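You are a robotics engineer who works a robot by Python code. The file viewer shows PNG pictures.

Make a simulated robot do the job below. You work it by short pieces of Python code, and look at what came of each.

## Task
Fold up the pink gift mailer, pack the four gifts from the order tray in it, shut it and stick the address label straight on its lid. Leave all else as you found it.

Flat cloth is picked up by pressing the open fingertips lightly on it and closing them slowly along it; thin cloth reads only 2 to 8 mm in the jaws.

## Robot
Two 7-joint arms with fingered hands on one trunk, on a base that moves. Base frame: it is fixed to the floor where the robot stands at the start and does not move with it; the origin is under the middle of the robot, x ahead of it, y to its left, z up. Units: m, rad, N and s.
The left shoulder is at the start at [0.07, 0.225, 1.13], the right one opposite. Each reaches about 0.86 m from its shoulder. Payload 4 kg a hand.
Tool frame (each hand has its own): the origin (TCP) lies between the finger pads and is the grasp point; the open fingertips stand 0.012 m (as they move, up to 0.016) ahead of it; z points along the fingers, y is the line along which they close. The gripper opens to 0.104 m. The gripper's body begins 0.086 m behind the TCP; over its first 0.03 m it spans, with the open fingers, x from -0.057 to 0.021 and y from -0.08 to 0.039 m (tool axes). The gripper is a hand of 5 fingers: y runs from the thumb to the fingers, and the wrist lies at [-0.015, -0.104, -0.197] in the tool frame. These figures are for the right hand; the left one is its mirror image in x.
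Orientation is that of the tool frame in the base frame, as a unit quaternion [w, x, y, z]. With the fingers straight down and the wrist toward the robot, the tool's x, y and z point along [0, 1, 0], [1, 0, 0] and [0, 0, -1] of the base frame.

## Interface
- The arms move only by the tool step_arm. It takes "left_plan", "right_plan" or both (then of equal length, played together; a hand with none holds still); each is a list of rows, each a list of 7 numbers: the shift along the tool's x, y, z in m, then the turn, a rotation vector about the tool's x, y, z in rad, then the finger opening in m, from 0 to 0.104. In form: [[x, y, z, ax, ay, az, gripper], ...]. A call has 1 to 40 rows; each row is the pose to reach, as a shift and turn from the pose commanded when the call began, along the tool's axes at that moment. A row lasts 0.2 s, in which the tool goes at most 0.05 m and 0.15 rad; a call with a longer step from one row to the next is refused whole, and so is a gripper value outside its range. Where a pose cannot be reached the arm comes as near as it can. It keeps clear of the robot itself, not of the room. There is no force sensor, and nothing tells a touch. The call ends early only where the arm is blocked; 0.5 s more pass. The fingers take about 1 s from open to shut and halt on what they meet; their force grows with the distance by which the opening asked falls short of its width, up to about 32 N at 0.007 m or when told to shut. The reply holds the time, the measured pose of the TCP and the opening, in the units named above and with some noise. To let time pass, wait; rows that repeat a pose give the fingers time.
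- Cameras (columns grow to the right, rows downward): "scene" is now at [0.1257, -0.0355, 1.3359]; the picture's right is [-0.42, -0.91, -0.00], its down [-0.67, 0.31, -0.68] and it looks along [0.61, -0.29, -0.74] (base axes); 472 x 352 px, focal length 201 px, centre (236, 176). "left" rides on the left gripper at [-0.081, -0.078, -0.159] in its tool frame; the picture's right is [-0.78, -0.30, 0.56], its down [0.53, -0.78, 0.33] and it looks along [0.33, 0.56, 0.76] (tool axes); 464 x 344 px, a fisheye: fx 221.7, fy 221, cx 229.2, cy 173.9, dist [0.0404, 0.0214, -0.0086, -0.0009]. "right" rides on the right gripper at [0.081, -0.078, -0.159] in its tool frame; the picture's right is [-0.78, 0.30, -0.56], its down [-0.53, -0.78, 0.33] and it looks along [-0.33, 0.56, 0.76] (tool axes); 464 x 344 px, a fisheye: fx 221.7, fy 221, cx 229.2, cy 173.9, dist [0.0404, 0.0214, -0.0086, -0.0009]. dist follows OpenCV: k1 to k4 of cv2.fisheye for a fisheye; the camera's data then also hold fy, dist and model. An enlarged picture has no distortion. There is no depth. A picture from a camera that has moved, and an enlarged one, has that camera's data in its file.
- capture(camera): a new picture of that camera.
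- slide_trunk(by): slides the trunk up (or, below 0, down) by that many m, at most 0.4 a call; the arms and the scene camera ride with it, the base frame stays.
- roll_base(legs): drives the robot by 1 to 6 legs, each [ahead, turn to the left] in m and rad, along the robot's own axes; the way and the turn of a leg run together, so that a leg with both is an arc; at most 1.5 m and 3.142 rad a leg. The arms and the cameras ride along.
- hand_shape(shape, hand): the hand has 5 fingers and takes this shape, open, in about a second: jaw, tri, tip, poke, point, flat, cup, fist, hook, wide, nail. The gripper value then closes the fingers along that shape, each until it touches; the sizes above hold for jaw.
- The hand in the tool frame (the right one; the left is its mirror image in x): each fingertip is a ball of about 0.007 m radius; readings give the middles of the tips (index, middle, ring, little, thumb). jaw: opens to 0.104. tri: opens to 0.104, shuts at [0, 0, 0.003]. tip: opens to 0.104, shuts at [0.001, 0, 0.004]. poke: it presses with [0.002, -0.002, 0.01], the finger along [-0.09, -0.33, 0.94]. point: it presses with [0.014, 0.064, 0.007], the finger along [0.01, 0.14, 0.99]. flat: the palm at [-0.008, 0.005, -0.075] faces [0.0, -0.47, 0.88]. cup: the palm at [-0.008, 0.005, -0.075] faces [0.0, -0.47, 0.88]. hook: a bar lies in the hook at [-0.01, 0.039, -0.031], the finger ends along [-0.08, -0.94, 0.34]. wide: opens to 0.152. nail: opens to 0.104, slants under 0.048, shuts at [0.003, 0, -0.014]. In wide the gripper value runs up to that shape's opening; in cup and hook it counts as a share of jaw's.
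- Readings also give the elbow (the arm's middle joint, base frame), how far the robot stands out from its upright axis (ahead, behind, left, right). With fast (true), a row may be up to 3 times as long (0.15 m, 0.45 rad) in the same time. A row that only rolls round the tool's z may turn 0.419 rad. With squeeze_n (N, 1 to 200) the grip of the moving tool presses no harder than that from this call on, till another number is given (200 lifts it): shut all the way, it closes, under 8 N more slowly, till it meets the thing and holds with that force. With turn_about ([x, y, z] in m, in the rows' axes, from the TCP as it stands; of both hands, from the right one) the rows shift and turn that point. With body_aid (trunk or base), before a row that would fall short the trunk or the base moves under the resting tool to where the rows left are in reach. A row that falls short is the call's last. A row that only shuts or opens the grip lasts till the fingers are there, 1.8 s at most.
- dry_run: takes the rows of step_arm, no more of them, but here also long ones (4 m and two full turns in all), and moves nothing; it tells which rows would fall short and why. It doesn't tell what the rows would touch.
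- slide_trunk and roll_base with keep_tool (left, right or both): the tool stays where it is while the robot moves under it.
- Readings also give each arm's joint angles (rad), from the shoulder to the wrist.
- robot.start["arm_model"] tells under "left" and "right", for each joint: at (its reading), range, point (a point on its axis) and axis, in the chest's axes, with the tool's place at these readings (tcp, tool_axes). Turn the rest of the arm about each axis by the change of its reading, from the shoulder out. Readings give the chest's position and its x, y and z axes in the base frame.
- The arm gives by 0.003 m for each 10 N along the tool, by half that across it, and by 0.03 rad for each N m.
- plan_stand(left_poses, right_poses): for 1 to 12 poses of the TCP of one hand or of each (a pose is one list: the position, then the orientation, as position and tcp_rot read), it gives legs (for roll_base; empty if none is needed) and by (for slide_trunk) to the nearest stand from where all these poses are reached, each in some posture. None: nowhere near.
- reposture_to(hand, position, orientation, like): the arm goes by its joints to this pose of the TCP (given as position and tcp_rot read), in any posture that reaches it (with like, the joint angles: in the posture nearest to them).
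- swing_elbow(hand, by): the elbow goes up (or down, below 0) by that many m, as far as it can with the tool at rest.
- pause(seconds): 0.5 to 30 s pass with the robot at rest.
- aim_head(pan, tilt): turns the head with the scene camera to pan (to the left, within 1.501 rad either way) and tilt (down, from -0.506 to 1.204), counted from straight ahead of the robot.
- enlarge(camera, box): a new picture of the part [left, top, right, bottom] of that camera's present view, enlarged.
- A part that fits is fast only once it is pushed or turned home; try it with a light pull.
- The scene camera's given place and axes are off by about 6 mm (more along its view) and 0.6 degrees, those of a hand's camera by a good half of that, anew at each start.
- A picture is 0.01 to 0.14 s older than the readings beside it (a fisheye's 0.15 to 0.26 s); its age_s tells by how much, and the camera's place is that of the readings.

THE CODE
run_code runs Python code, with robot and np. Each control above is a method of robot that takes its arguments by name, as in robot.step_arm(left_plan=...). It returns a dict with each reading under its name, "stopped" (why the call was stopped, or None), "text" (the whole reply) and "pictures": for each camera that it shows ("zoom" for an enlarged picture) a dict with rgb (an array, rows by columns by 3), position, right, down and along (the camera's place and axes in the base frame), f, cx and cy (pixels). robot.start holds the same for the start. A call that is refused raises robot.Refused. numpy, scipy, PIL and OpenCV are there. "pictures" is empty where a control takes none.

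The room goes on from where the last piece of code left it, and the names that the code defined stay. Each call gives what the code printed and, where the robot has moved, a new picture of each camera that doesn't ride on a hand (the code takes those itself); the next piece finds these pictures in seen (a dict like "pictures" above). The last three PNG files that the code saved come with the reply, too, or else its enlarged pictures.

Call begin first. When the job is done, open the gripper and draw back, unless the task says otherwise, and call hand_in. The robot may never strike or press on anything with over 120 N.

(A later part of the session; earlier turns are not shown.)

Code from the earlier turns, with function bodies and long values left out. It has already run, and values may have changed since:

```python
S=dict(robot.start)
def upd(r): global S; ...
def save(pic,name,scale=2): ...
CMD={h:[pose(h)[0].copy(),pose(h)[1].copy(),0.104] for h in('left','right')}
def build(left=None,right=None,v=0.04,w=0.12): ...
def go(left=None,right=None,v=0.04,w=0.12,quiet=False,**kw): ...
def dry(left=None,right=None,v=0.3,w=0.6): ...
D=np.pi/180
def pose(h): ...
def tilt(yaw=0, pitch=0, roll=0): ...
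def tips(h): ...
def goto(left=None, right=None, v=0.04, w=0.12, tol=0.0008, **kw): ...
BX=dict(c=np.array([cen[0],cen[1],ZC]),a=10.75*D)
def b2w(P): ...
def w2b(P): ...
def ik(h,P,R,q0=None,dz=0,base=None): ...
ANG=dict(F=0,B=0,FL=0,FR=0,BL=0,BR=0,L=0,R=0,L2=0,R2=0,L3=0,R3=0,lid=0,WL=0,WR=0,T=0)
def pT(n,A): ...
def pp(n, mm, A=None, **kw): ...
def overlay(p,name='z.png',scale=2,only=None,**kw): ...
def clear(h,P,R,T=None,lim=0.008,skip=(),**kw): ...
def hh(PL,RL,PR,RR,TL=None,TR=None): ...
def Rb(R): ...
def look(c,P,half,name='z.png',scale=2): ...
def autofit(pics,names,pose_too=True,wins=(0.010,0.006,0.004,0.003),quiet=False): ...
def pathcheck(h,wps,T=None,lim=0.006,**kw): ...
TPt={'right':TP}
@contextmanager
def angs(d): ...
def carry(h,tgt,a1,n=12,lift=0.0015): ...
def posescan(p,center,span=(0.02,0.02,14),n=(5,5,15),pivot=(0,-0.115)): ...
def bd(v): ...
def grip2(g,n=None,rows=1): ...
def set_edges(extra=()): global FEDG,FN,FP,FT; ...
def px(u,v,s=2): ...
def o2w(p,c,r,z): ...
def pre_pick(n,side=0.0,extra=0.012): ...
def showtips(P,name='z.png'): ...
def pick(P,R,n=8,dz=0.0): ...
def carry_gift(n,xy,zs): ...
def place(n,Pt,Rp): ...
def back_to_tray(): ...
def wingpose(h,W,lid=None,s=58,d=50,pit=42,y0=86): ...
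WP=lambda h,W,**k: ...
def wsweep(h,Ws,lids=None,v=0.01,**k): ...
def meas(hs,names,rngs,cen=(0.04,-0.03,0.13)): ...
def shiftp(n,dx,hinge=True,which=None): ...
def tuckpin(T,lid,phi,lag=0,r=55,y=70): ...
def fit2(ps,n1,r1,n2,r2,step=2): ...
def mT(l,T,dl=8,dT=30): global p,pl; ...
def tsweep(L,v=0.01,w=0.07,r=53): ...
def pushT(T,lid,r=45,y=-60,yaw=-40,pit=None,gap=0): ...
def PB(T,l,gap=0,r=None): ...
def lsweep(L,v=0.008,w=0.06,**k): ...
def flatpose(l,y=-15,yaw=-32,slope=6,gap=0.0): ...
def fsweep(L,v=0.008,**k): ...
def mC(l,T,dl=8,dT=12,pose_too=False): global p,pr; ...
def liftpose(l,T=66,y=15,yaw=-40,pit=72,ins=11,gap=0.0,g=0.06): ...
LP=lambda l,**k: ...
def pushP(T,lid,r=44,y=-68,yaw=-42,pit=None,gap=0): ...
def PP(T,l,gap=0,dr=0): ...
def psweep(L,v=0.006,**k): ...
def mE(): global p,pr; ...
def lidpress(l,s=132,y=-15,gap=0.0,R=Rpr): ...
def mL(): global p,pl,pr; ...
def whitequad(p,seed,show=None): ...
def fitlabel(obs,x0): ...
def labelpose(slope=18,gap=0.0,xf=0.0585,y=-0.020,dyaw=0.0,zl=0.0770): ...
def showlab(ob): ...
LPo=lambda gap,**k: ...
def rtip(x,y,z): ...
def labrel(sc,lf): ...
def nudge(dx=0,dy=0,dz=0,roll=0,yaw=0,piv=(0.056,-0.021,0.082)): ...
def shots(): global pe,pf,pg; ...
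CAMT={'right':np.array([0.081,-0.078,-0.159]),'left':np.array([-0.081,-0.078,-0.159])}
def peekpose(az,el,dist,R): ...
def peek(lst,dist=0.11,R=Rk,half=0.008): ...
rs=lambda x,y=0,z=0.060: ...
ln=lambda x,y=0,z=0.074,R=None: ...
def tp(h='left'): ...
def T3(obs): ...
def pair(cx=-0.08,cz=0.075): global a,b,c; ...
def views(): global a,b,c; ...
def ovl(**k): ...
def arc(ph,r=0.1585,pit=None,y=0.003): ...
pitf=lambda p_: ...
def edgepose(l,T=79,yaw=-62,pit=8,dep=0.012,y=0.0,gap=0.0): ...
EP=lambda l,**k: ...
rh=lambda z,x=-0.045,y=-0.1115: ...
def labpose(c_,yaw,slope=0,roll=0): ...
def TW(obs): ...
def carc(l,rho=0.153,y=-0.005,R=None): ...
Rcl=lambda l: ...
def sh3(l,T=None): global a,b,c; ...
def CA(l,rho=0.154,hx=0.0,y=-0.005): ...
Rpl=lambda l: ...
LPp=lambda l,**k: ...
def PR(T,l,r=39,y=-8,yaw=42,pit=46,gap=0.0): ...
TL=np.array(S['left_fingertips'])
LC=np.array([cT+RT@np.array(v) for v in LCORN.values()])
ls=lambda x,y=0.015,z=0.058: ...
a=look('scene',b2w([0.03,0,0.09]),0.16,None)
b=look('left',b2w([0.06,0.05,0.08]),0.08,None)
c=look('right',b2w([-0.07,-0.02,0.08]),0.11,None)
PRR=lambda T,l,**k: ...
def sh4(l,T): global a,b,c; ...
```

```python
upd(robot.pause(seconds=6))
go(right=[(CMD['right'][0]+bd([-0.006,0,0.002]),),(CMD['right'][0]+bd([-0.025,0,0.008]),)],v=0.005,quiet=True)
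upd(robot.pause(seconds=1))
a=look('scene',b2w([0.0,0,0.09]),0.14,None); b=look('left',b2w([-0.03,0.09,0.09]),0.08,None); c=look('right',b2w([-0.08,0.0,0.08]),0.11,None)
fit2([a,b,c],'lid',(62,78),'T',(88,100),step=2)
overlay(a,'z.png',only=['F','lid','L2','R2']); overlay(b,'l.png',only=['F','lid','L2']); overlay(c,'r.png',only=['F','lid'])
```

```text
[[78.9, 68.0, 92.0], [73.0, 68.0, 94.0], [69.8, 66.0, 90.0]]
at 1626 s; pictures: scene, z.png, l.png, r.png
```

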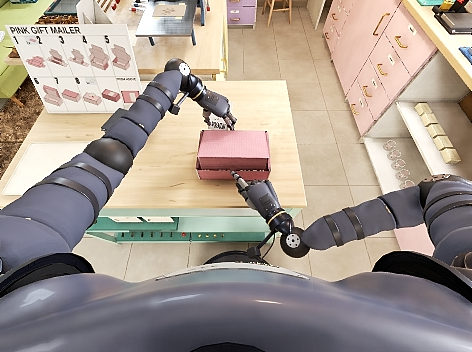

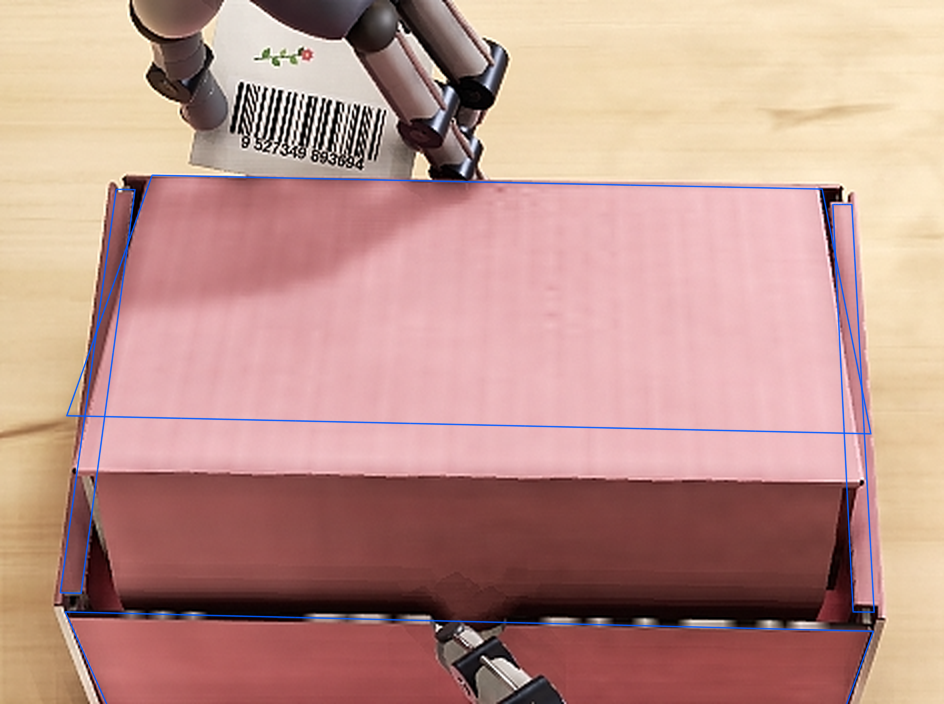

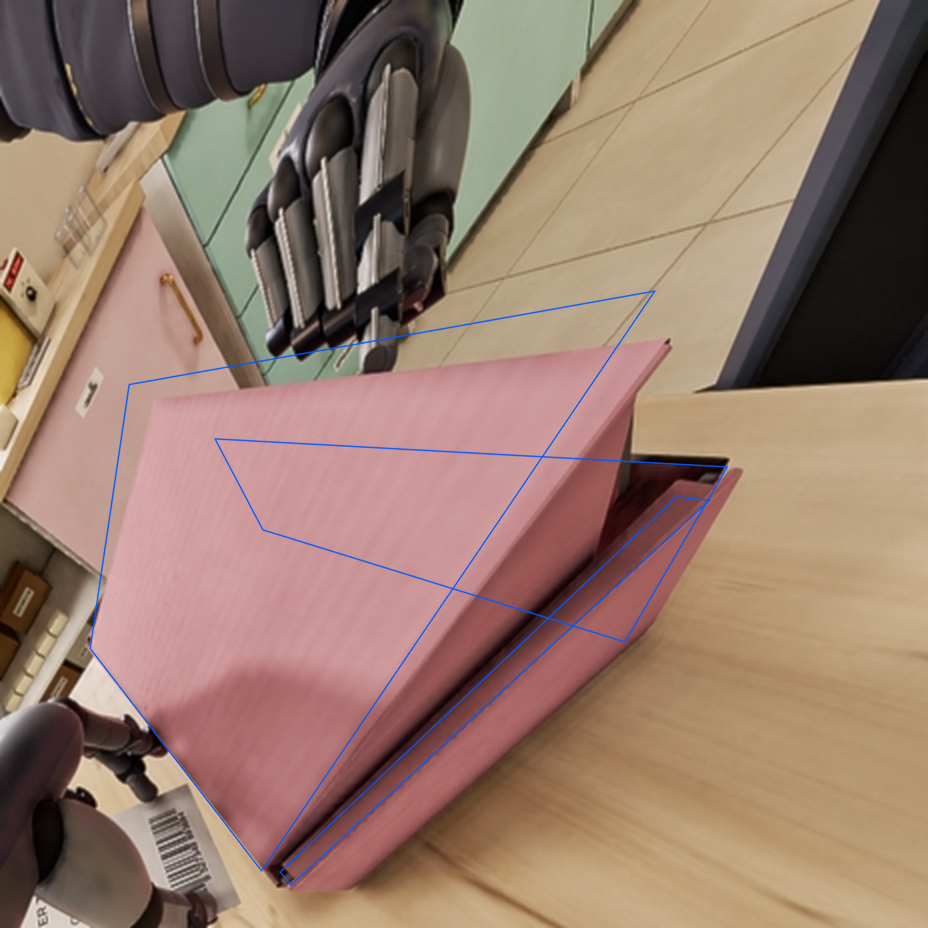

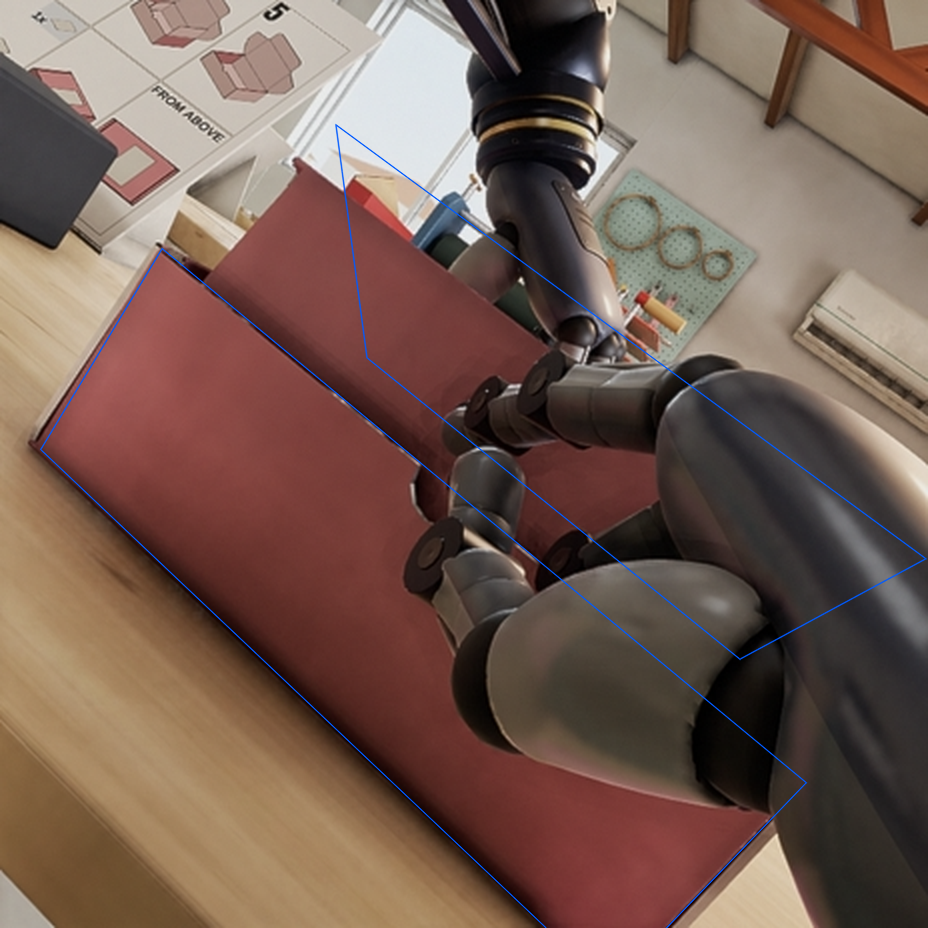

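```python
ANG.update(lid=75.5,T=93)
Rp=Rb(tilt(62,24)); LPp=lambda l,**k: (*lidpress(l,**{'s':130,'y':-8,'R':Rp,**k}),0.0)
P0=LPp(75.5,gap=0.008)[0]
wr=[(CMD['right'][0]+bd([-0.005,-0.005,0.045]),Rb(tilt(42,42)),0.0),(P0+bd([-0.02,0,0.015]),Rp,0.0),(P0,Rp,0.0)]
ok=pathcheck('right',wr,TPt['right'],0.007); dry(right=wr)
for l in(85,95.5):
    with angs({'lid':l}): print(clear('right',*LPp(l)[:2],TPt['right'],0.012))
if ok:
    goto(right=wr,v=0.04)
    go(right=[LPp(l) for l in(75.5,80,85,90,93)],v=0.010,quiet=True); tp('right')
a=look('scene',b2w([0.0,0,0.08]),0.14,None); b=look('left',b2w([-0.0,0.09,0.07]),0.09,None); c=look('right',b2w([-0.04,-0.08,0.06]),0.10,None)
k={'lid':92}
overlay(a,'z.png',only=['F','lid','L2','R2'],**k); overlay(b,'l.png',only=['F','lid','L2'],**k); overlay(c,'r.png',only=['F','lid','R'],**k)
```

```text
path 12 rows; clear
every row is in reach
right fingertips at the last pose, as now bent (base frame): [[0.536, -0.255, 0.951], [0.485, -0.329, 0.974], [0.49, -0.344, 0.979], [0.497, -0.354, 0.982], [0.502, -0.279, 0.962]]
[('lid', 'index_tip', 0), ('T', 'thumb2', 7)]
[('F', 'thumb2', 2), ('lid', 'index_tip', 0), ('T', 'thumb2', 11)]
right pos [ 0.5691 -0.1216  0.9268] err [-0.002   0.0001  0.0004] rot err 0.009 gap 0.0002 elbow [ 0.41 -0.53  1.24] q [ 1.5   0.87 -2.2   2.07 -0.55 -0.26  1.84]
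right cmd [-50.   -8.   83.4] meas [-49.9  -7.3  85.4] tip [ 0.0139  0.0632 -0.0005]
at 1631 s; pictures: scene, z.png, l.png, r.png
```

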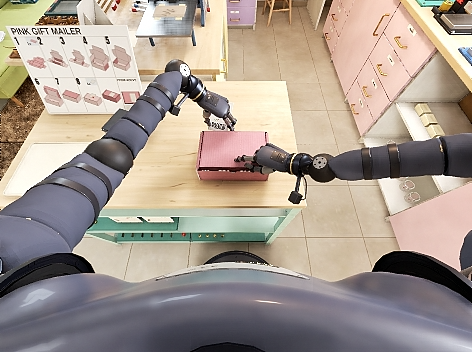

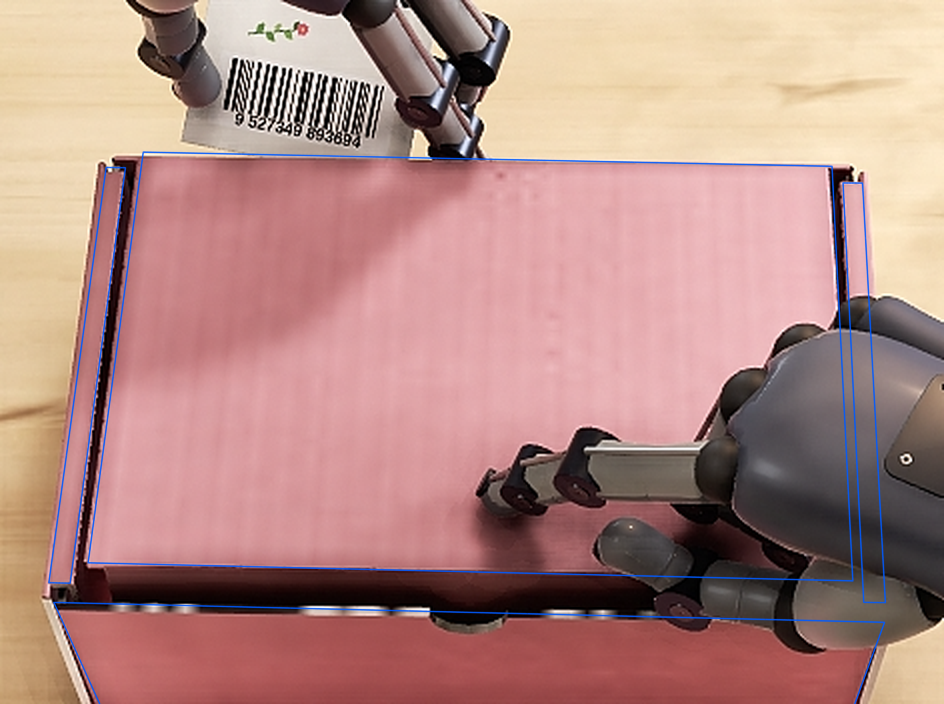

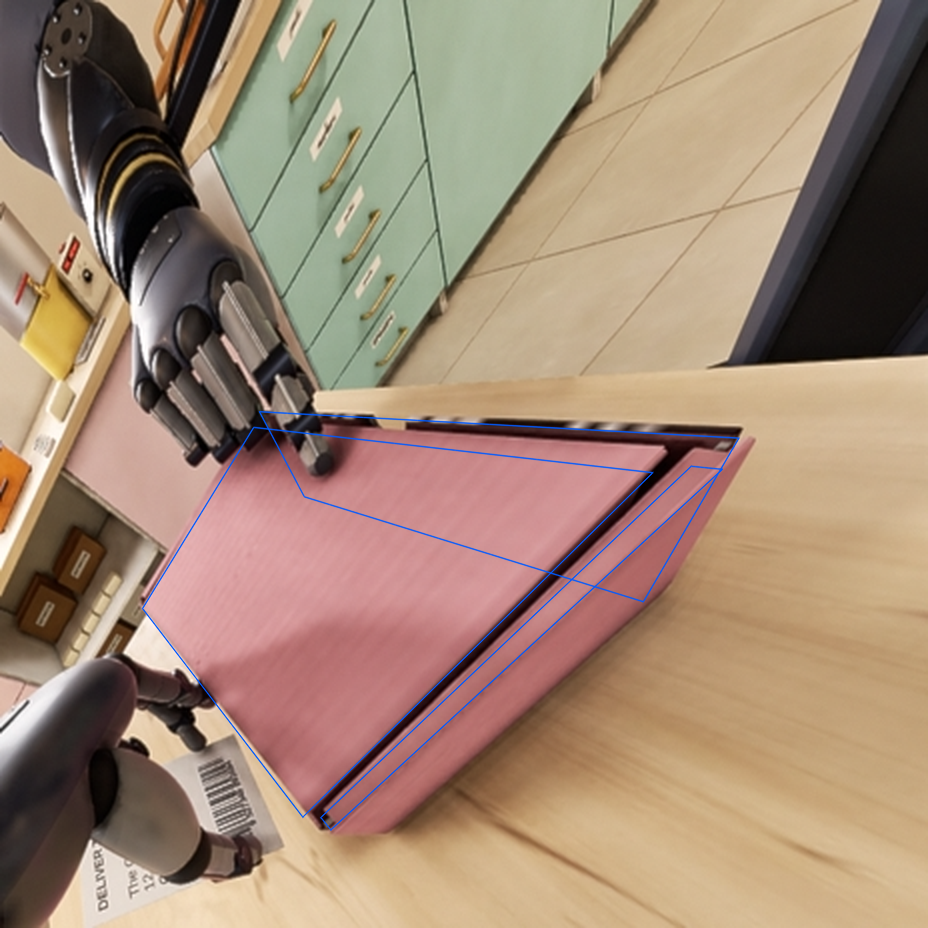

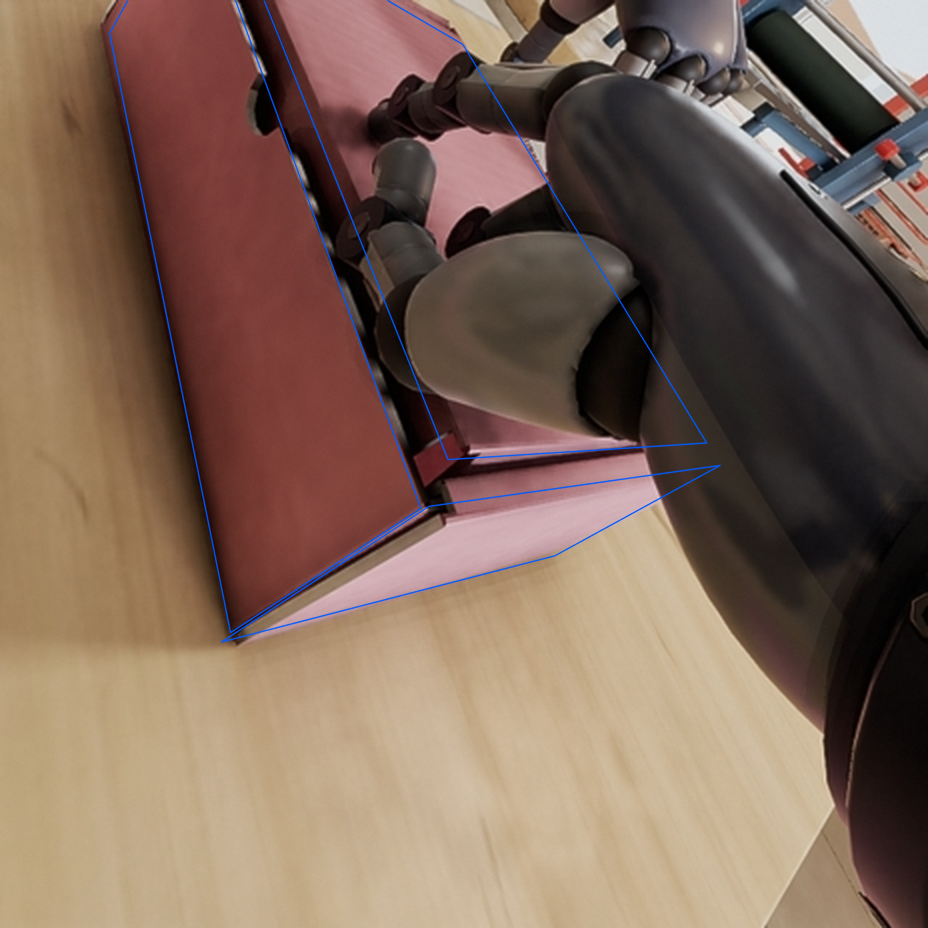

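```python
go(right=(CMD['right'][0]+[0,0,-0.0075],),v=0.005,quiet=True); tp('right')
go(right=(CMD['right'][0]+bd([-0.005,0,0]),),left=(CMD['left'][0]+bd([-0.006,0,0]),),v=0.003,quiet=True); tp('right'); print(S['left_finger_gap'],(w2b(tips('left')[0])*1000).round(1))
upd(robot.pause(seconds=2))
a=look('scene',b2w([0.0,0,0.08]),0.14,None); b=look('left',b2w([-0.0,0.09,0.07]),0.09,None); c=look('right',b2w([-0.04,-0.08,0.06]),0.10,None)
k={'lid':92,'B':90}
overlay(a,'z.png',only=['F','lid','L2','R2'],**k); overlay(b,'l.png',only=['F','lid','L2'],**k); save(c,'r.png',2)
```

```text
right cmd [-50.   -8.   75.9] meas [-48.2  -8.7  78.5] tip [0.0139 0.0623 0.0003]
right cmd [-55.   -8.   75.9] meas [-54.6  -8.2  77.4] tip [0.0139 0.0623 0.0003]
0.0717 [83.8  7.1 57.7]
at 1634 s; pictures: scene, z.png, l.png, r.png
```

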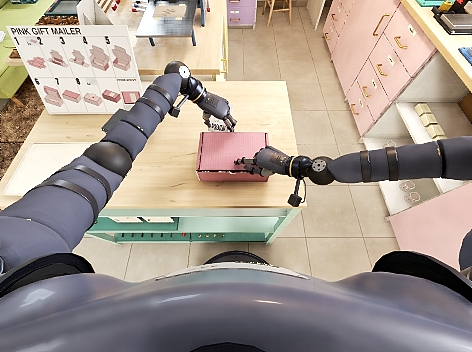

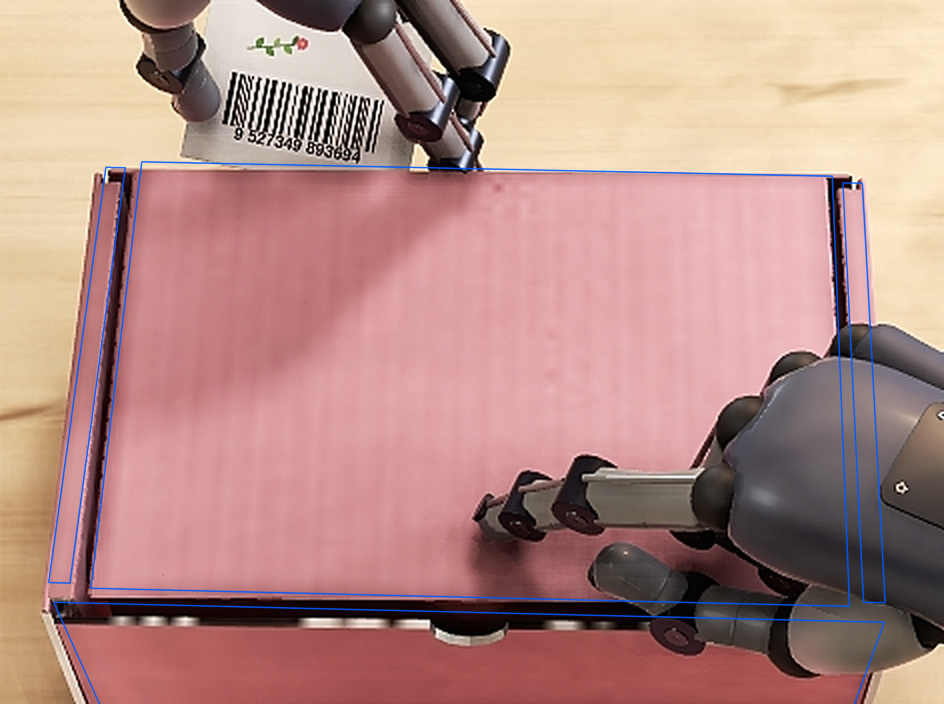

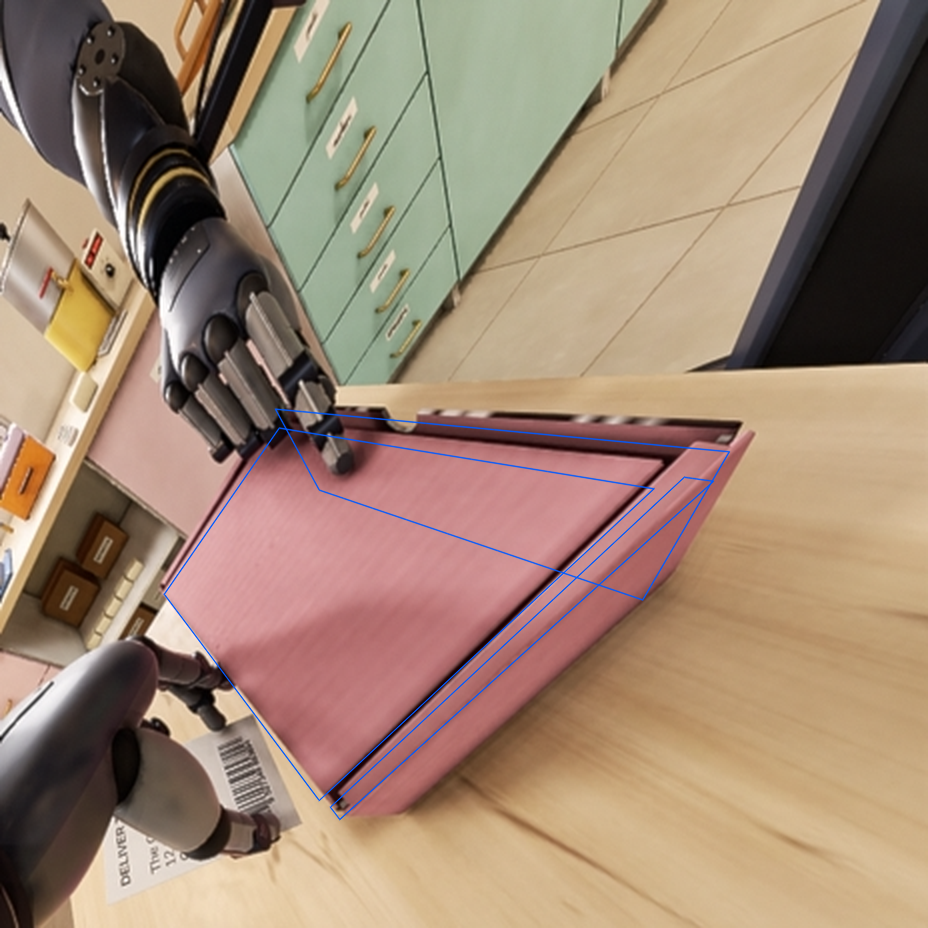

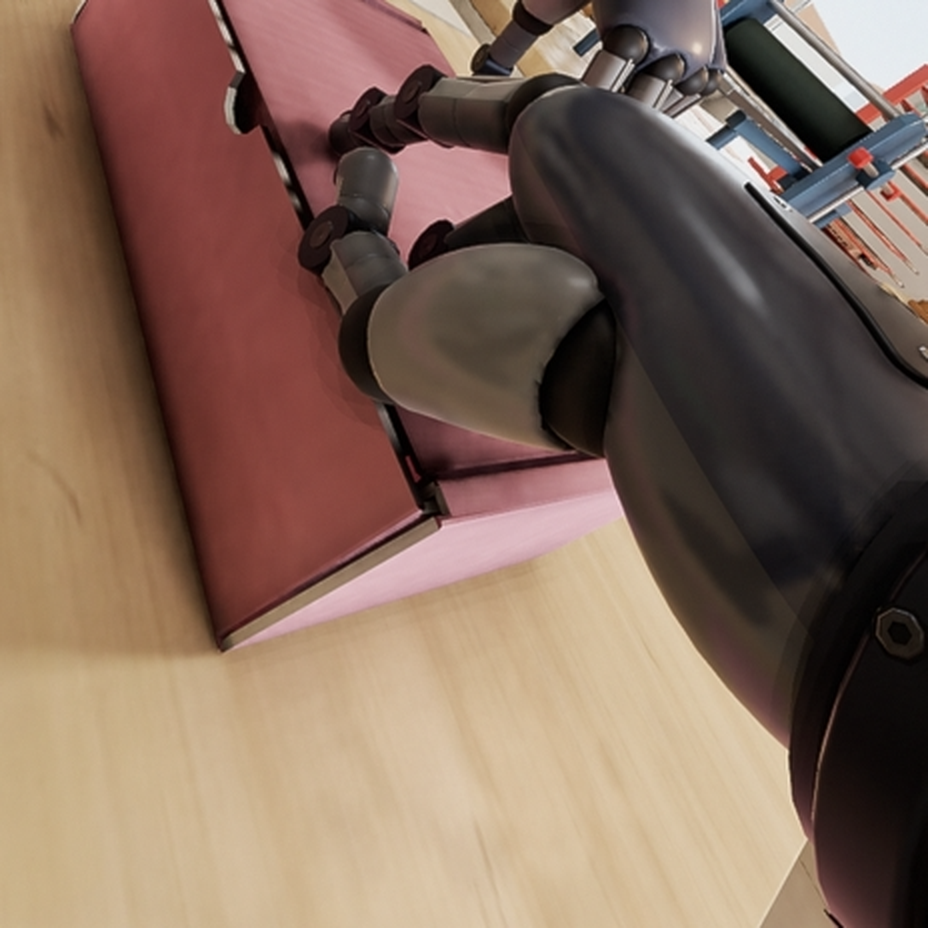

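```python
go(right=(CMD['right'][0]+[0,0,-0.0025],),v=0.004,quiet=True); tp('right')
go(right=(CMD['right'][0]+bd([-0.003,0,0]),),left=(CMD['left'][0]+bd([-0.0035,0,0]),),v=0.003,quiet=True); tp('right'); print(S['left_finger_gap'],(w2b(tips('left')[0])*1000).round(1))
upd(robot.pause(seconds=30))
go(left=(CMD['left'][0]+bd([0.02,0,0]),),v=0.008,quiet=True)
go(right=(CMD['right'][0]+[0,0,0.008],),v=0.004,quiet=True); go(right=(CMD['right'][0]+bd([0,-0.02,0.04]),),v=0.03,quiet=True)
upd(robot.pause(seconds=2))
a=look('scene',b2w([0.0,0,0.08]),0.14,'z.png'); b=look('left',b2w([-0.02,0.09,0.07]),0.09,'l.png'); c=look('right',b2w([-0.04,-0.06,0.06]),0.11,'r.png'); print(S['left_finger_gap'])
```

```text
right cmd [-55.   -8.   73.4] meas [-56.3  -7.1  80.4] tip [ 0.015   0.0627 -0.0011]
right cmd [-58.   -8.   73.4] meas [-57.6  -9.6  80.5] tip [ 0.015   0.0627 -0.0011]
0.0717 [81.9  6.2 58.8]
0.0717
at 1671 s; pictures: scene, z.png, l.png, r.png
```

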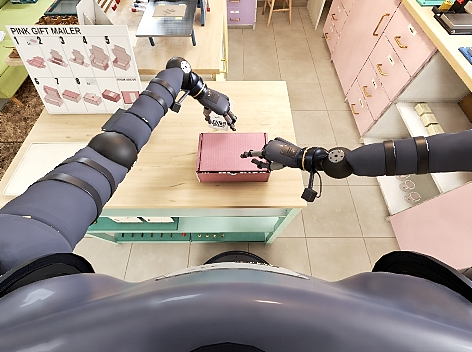

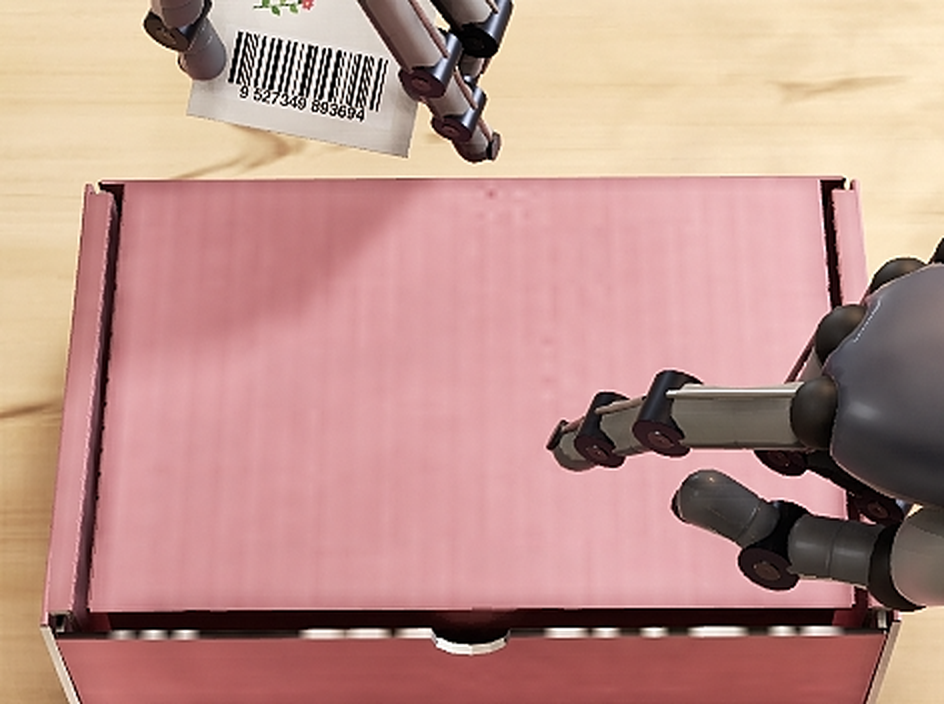

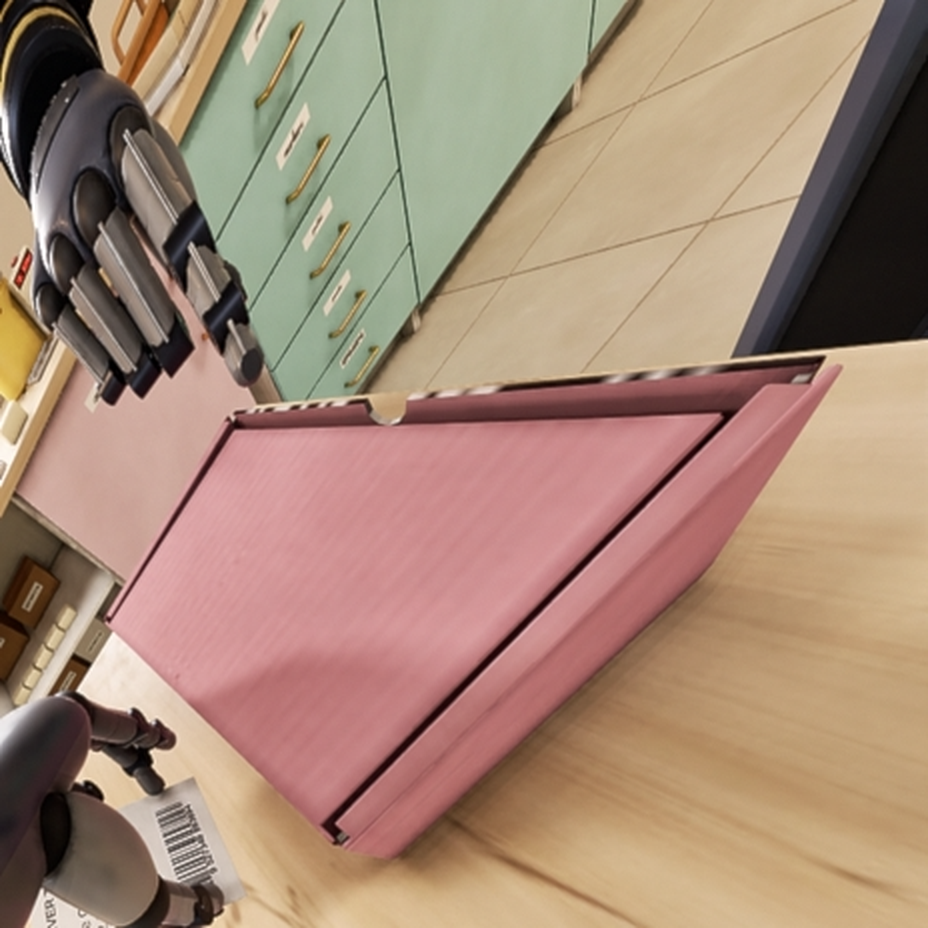

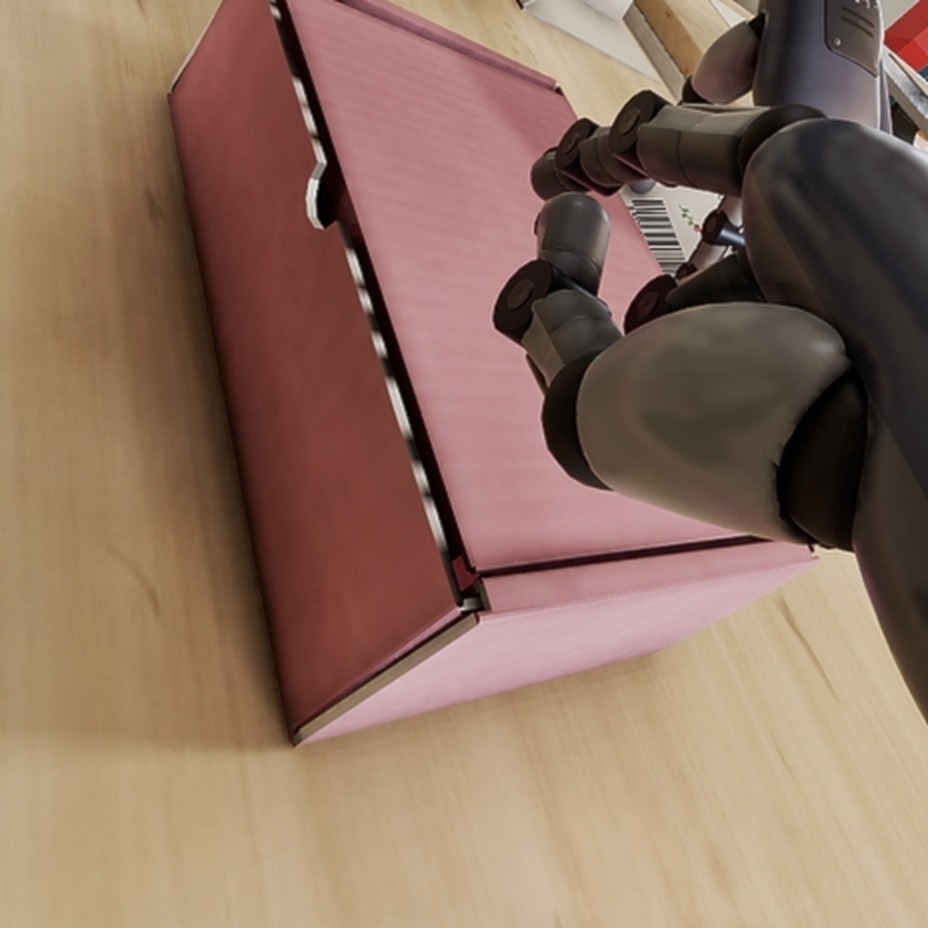

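```python
go(right=(CMD['right'][0]+bd([0.0,-0.13,0.0]),),v=0.04,quiet=True)
BX['c']=BX['c']+bd([-0.006,0,0]); BX['a']=-0.8*D; ANG.update(B=88.5,lid=93,F=84.5,T=88)
a=look('scene',b2w([0.0,0,0.05]),0.14,None); b=look('left',b2w([-0.0,0.10,0.05]),0.10,None); c=look('right',b2w([-0.04,-0.09,0.05]),0.11,None)
autofit([a,b,c],['lid','B','F'],wins=(0.005,0.004,0.003,0.002))
overlay(a,'z.png',only=['F','lid','L2','R2']); overlay(b,'l.png',only=['F','lid','L','B']); overlay(c,'r.png',only=['F','lid','R'])
```

```text
{'lid': 84.3, 'B': 89.3, 'F': 84.6} [ 0.624  -0.0576] -0.16 n 306 med 0.49
at 1673 s; pictures: scene, z.png, l.png, r.png
```

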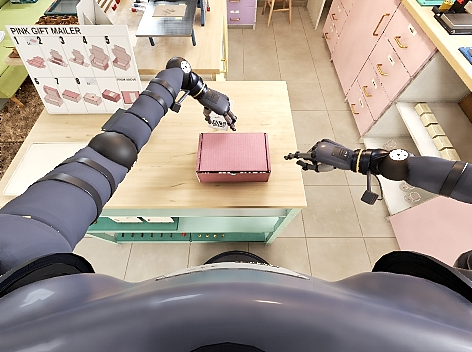

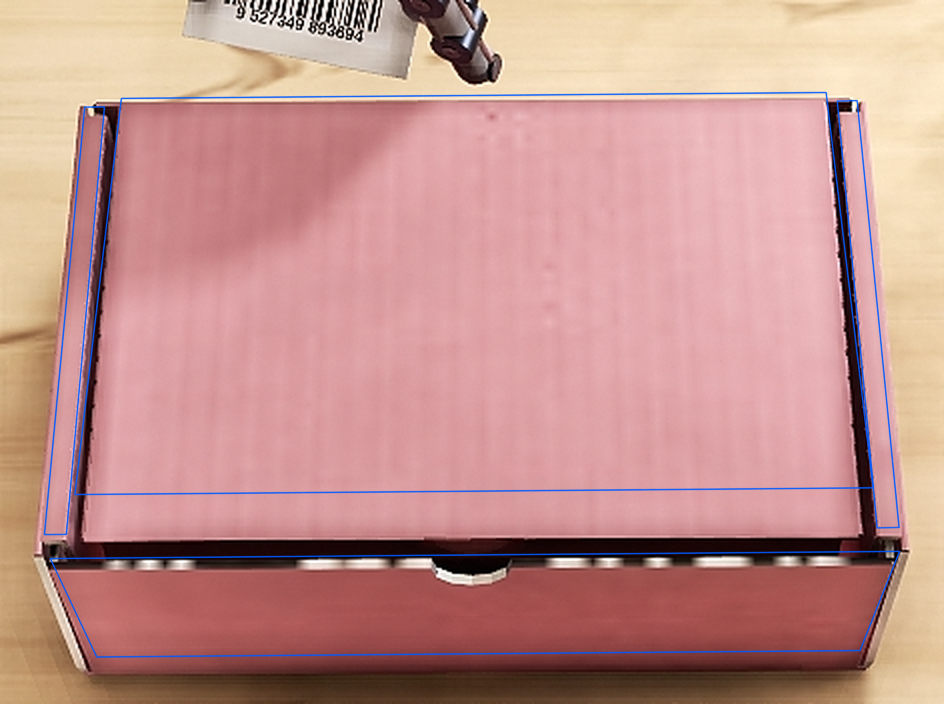

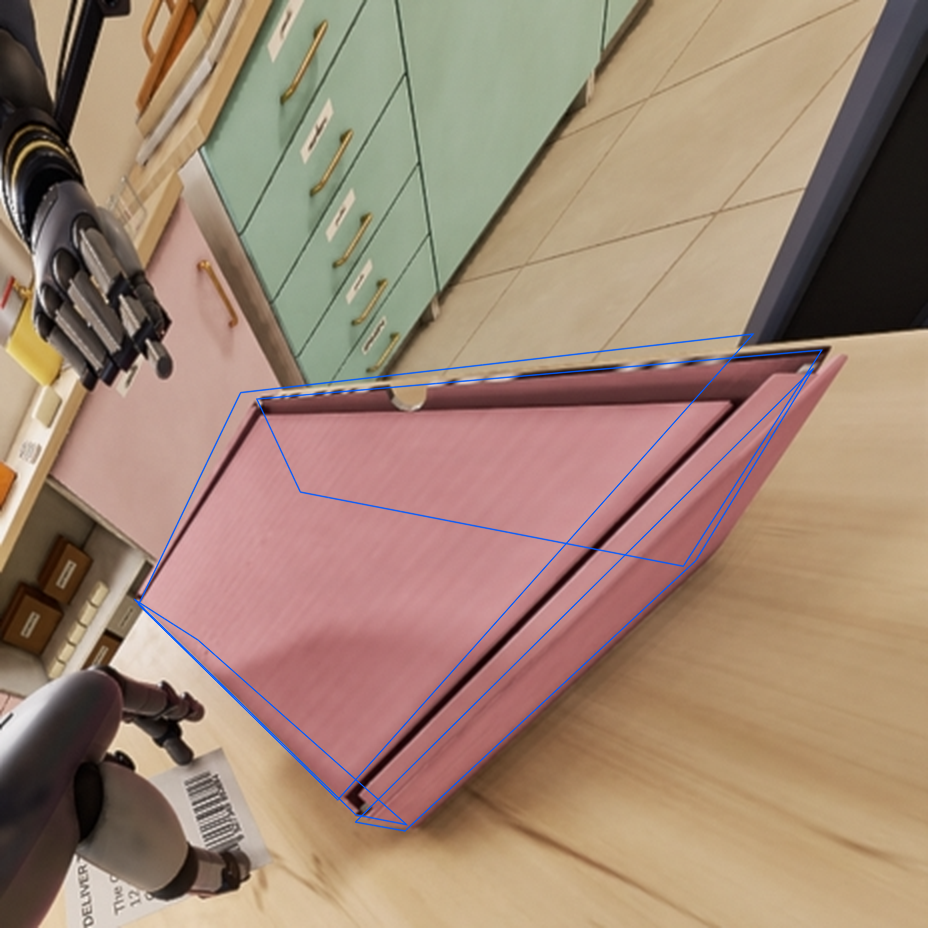

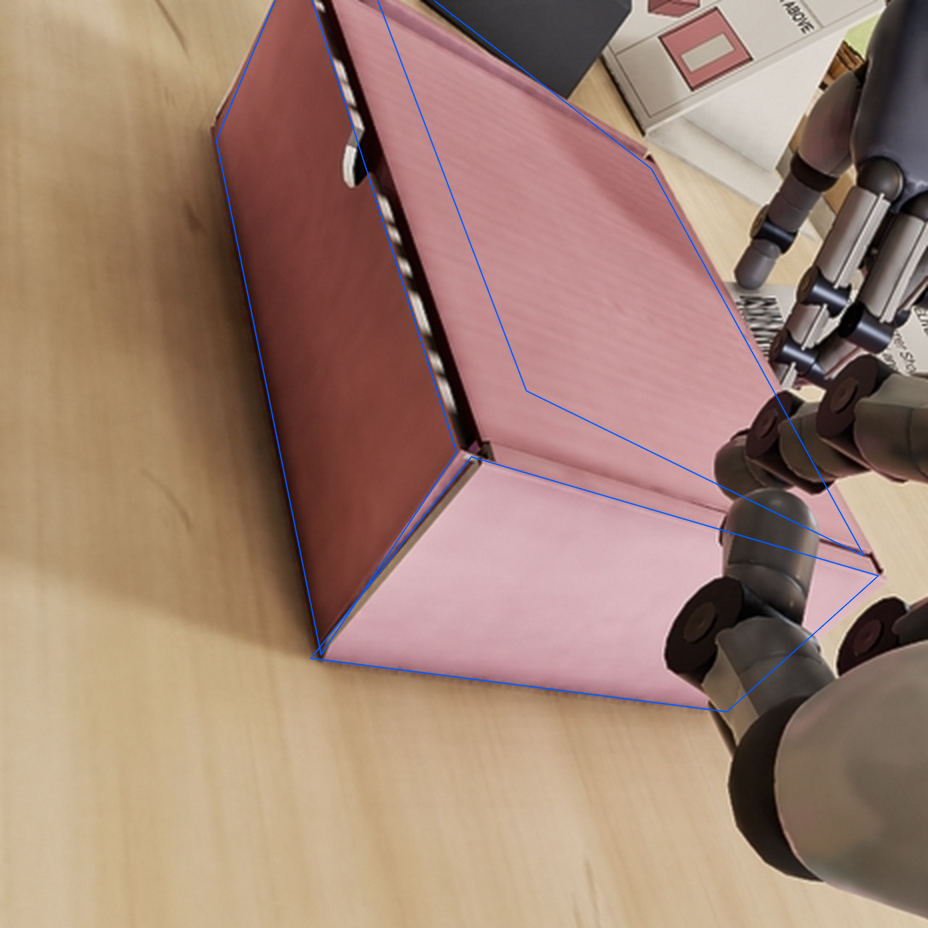

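```python
ANG.update(lid=92.5,B=89,F=86,T=88); BX['c']=np.array([0.6225,-0.0576,0.8225]); BX['a']=-0.3*D
autofit([a,b,c],['F'],wins=(0.003,0.002))
LT=lambda dz,x=0.001,y=-0.020,yaw=0,sl=-1.5,roll=0: labpose(b2w([x,y,0.0755+dz]),BX['a']/D+yaw,sl,roll)
P1,R1=LT(0.025); r=ik('left',P1,R1); print(r[0].round(2),r[1:3])
wl=[(CMD['left'][0]+[0,0,0.075],),(P1+bd([0.03,0.01,0.03]),Rb(tilt(-90,0))@np.eye(3)),(P1+[0,0,0.015],R1),(P1,R1)]
ok=pathcheck('left',wl,TL,0.010); dry(left=wl)
W=build(left=wl,v=0.03,w=0.1)['left']; print('min label z over box',min((w2b(LC@R.T+P))[:,2].min() for P,R,g in W[len(W)//3:]))
p_=look('scene',np.array([0.97,0.33,0.90]),0.07,'z.png')
```

```text
{'F': 85.0} [ 0.6237 -0.0576] -0.16 n 330 med 0.55
[ 0.78  0.19 -0.75  1.36  1.37 -1.61 -0.67] (np.float64(6.409786005800331e-06), 3.4731493857744186e-05)
path 23 rows; clear
every row is in reach
left fingertips at the last pose, as now bent (base frame): [[0.498, -0.315, 0.938], [0.522, -0.3, 0.931], [0.571, -0.276, 0.983], [0.583, -0.279, 0.985], [0.54, -0.229, 0.933]]
min label z over box 0.09900791394645124
at 1673 s; pictures: scene, z.png
```

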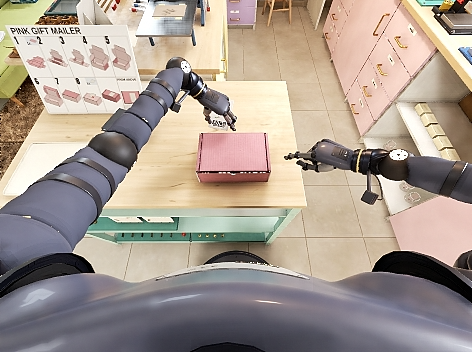

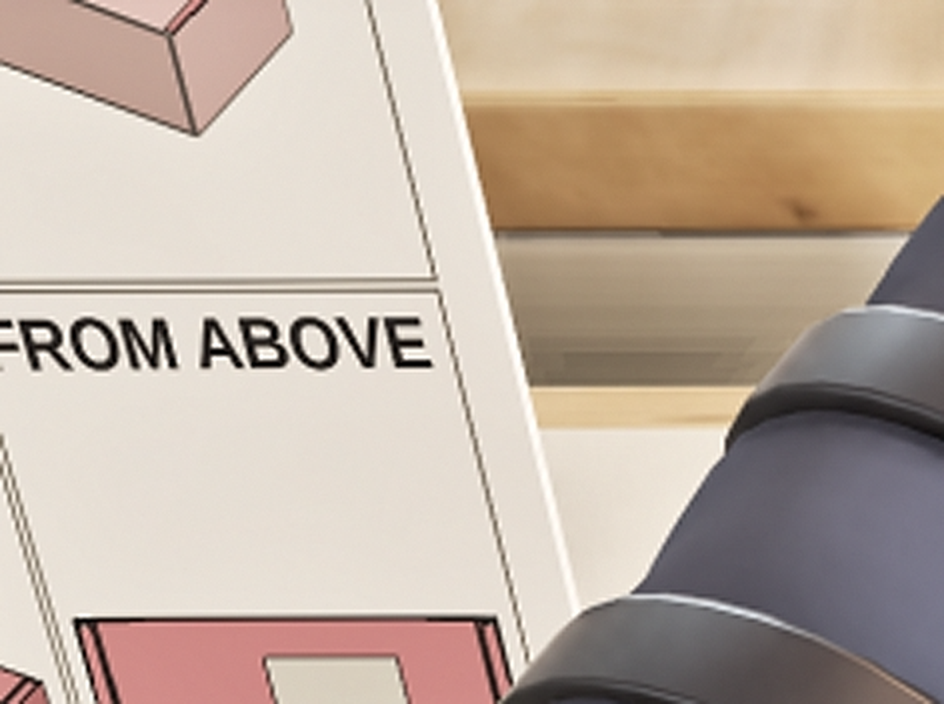

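```python
P1,R1=LT(0.025)
wl[-1]=(P1,R1); goto(left=wl,v=0.04,w=0.1); print(S['left_finger_gap'])
# right camera low on the right side of the box
Rv=Rb(tilt(70,40)); Pv=b2w([-0.02,-0.30,0.105])-Rv@CAMT['right']
print((w2b(Pv)*1000).round(),clear('right',Pv,Rv,TPt['right'],0.015),hh(*pose('left'),Pv,Rv,TR=TPt['right']))
r=ik('right',Pv,Rv); print(r[0].round(2),r[1:3])
wr=[(Pv+[0,0,0.05],Rv,0.0),(Pv,Rv,0.0)]; pathcheck('right',wr,TPt['right'],0.01)
a=look('scene',b2w([0.0,-0.01,0.08]),0.135,'z.png'); b=look('left',b2w([0,-0.02,0.09]),0.09,'l.png'); c=look('right',b2w([0,-0.02,0.09]),0.09,'r.png')
```

```text
left pos [ 0.5859 -0.0804  0.9378] err [-0.0001 -0.0003  0.001 ] rot err 0.005 gap 0.0717 elbow [0.44 0.22 1.05] q [ 0.8   0.22 -0.79  1.37  1.42 -1.58 -0.67]
0.0717
[ 112. -176.   33.] [] ('little1', 'index2', 136)
[ 0.85  0.62 -1.24  0.82 -0.33  0.99  1.16] (np.float64(1.8212377817528844e-05), 0.00012034126738608934)
path 17 rows; clear
at 1676 s; pictures: scene, z.png, l.png, r.png
```

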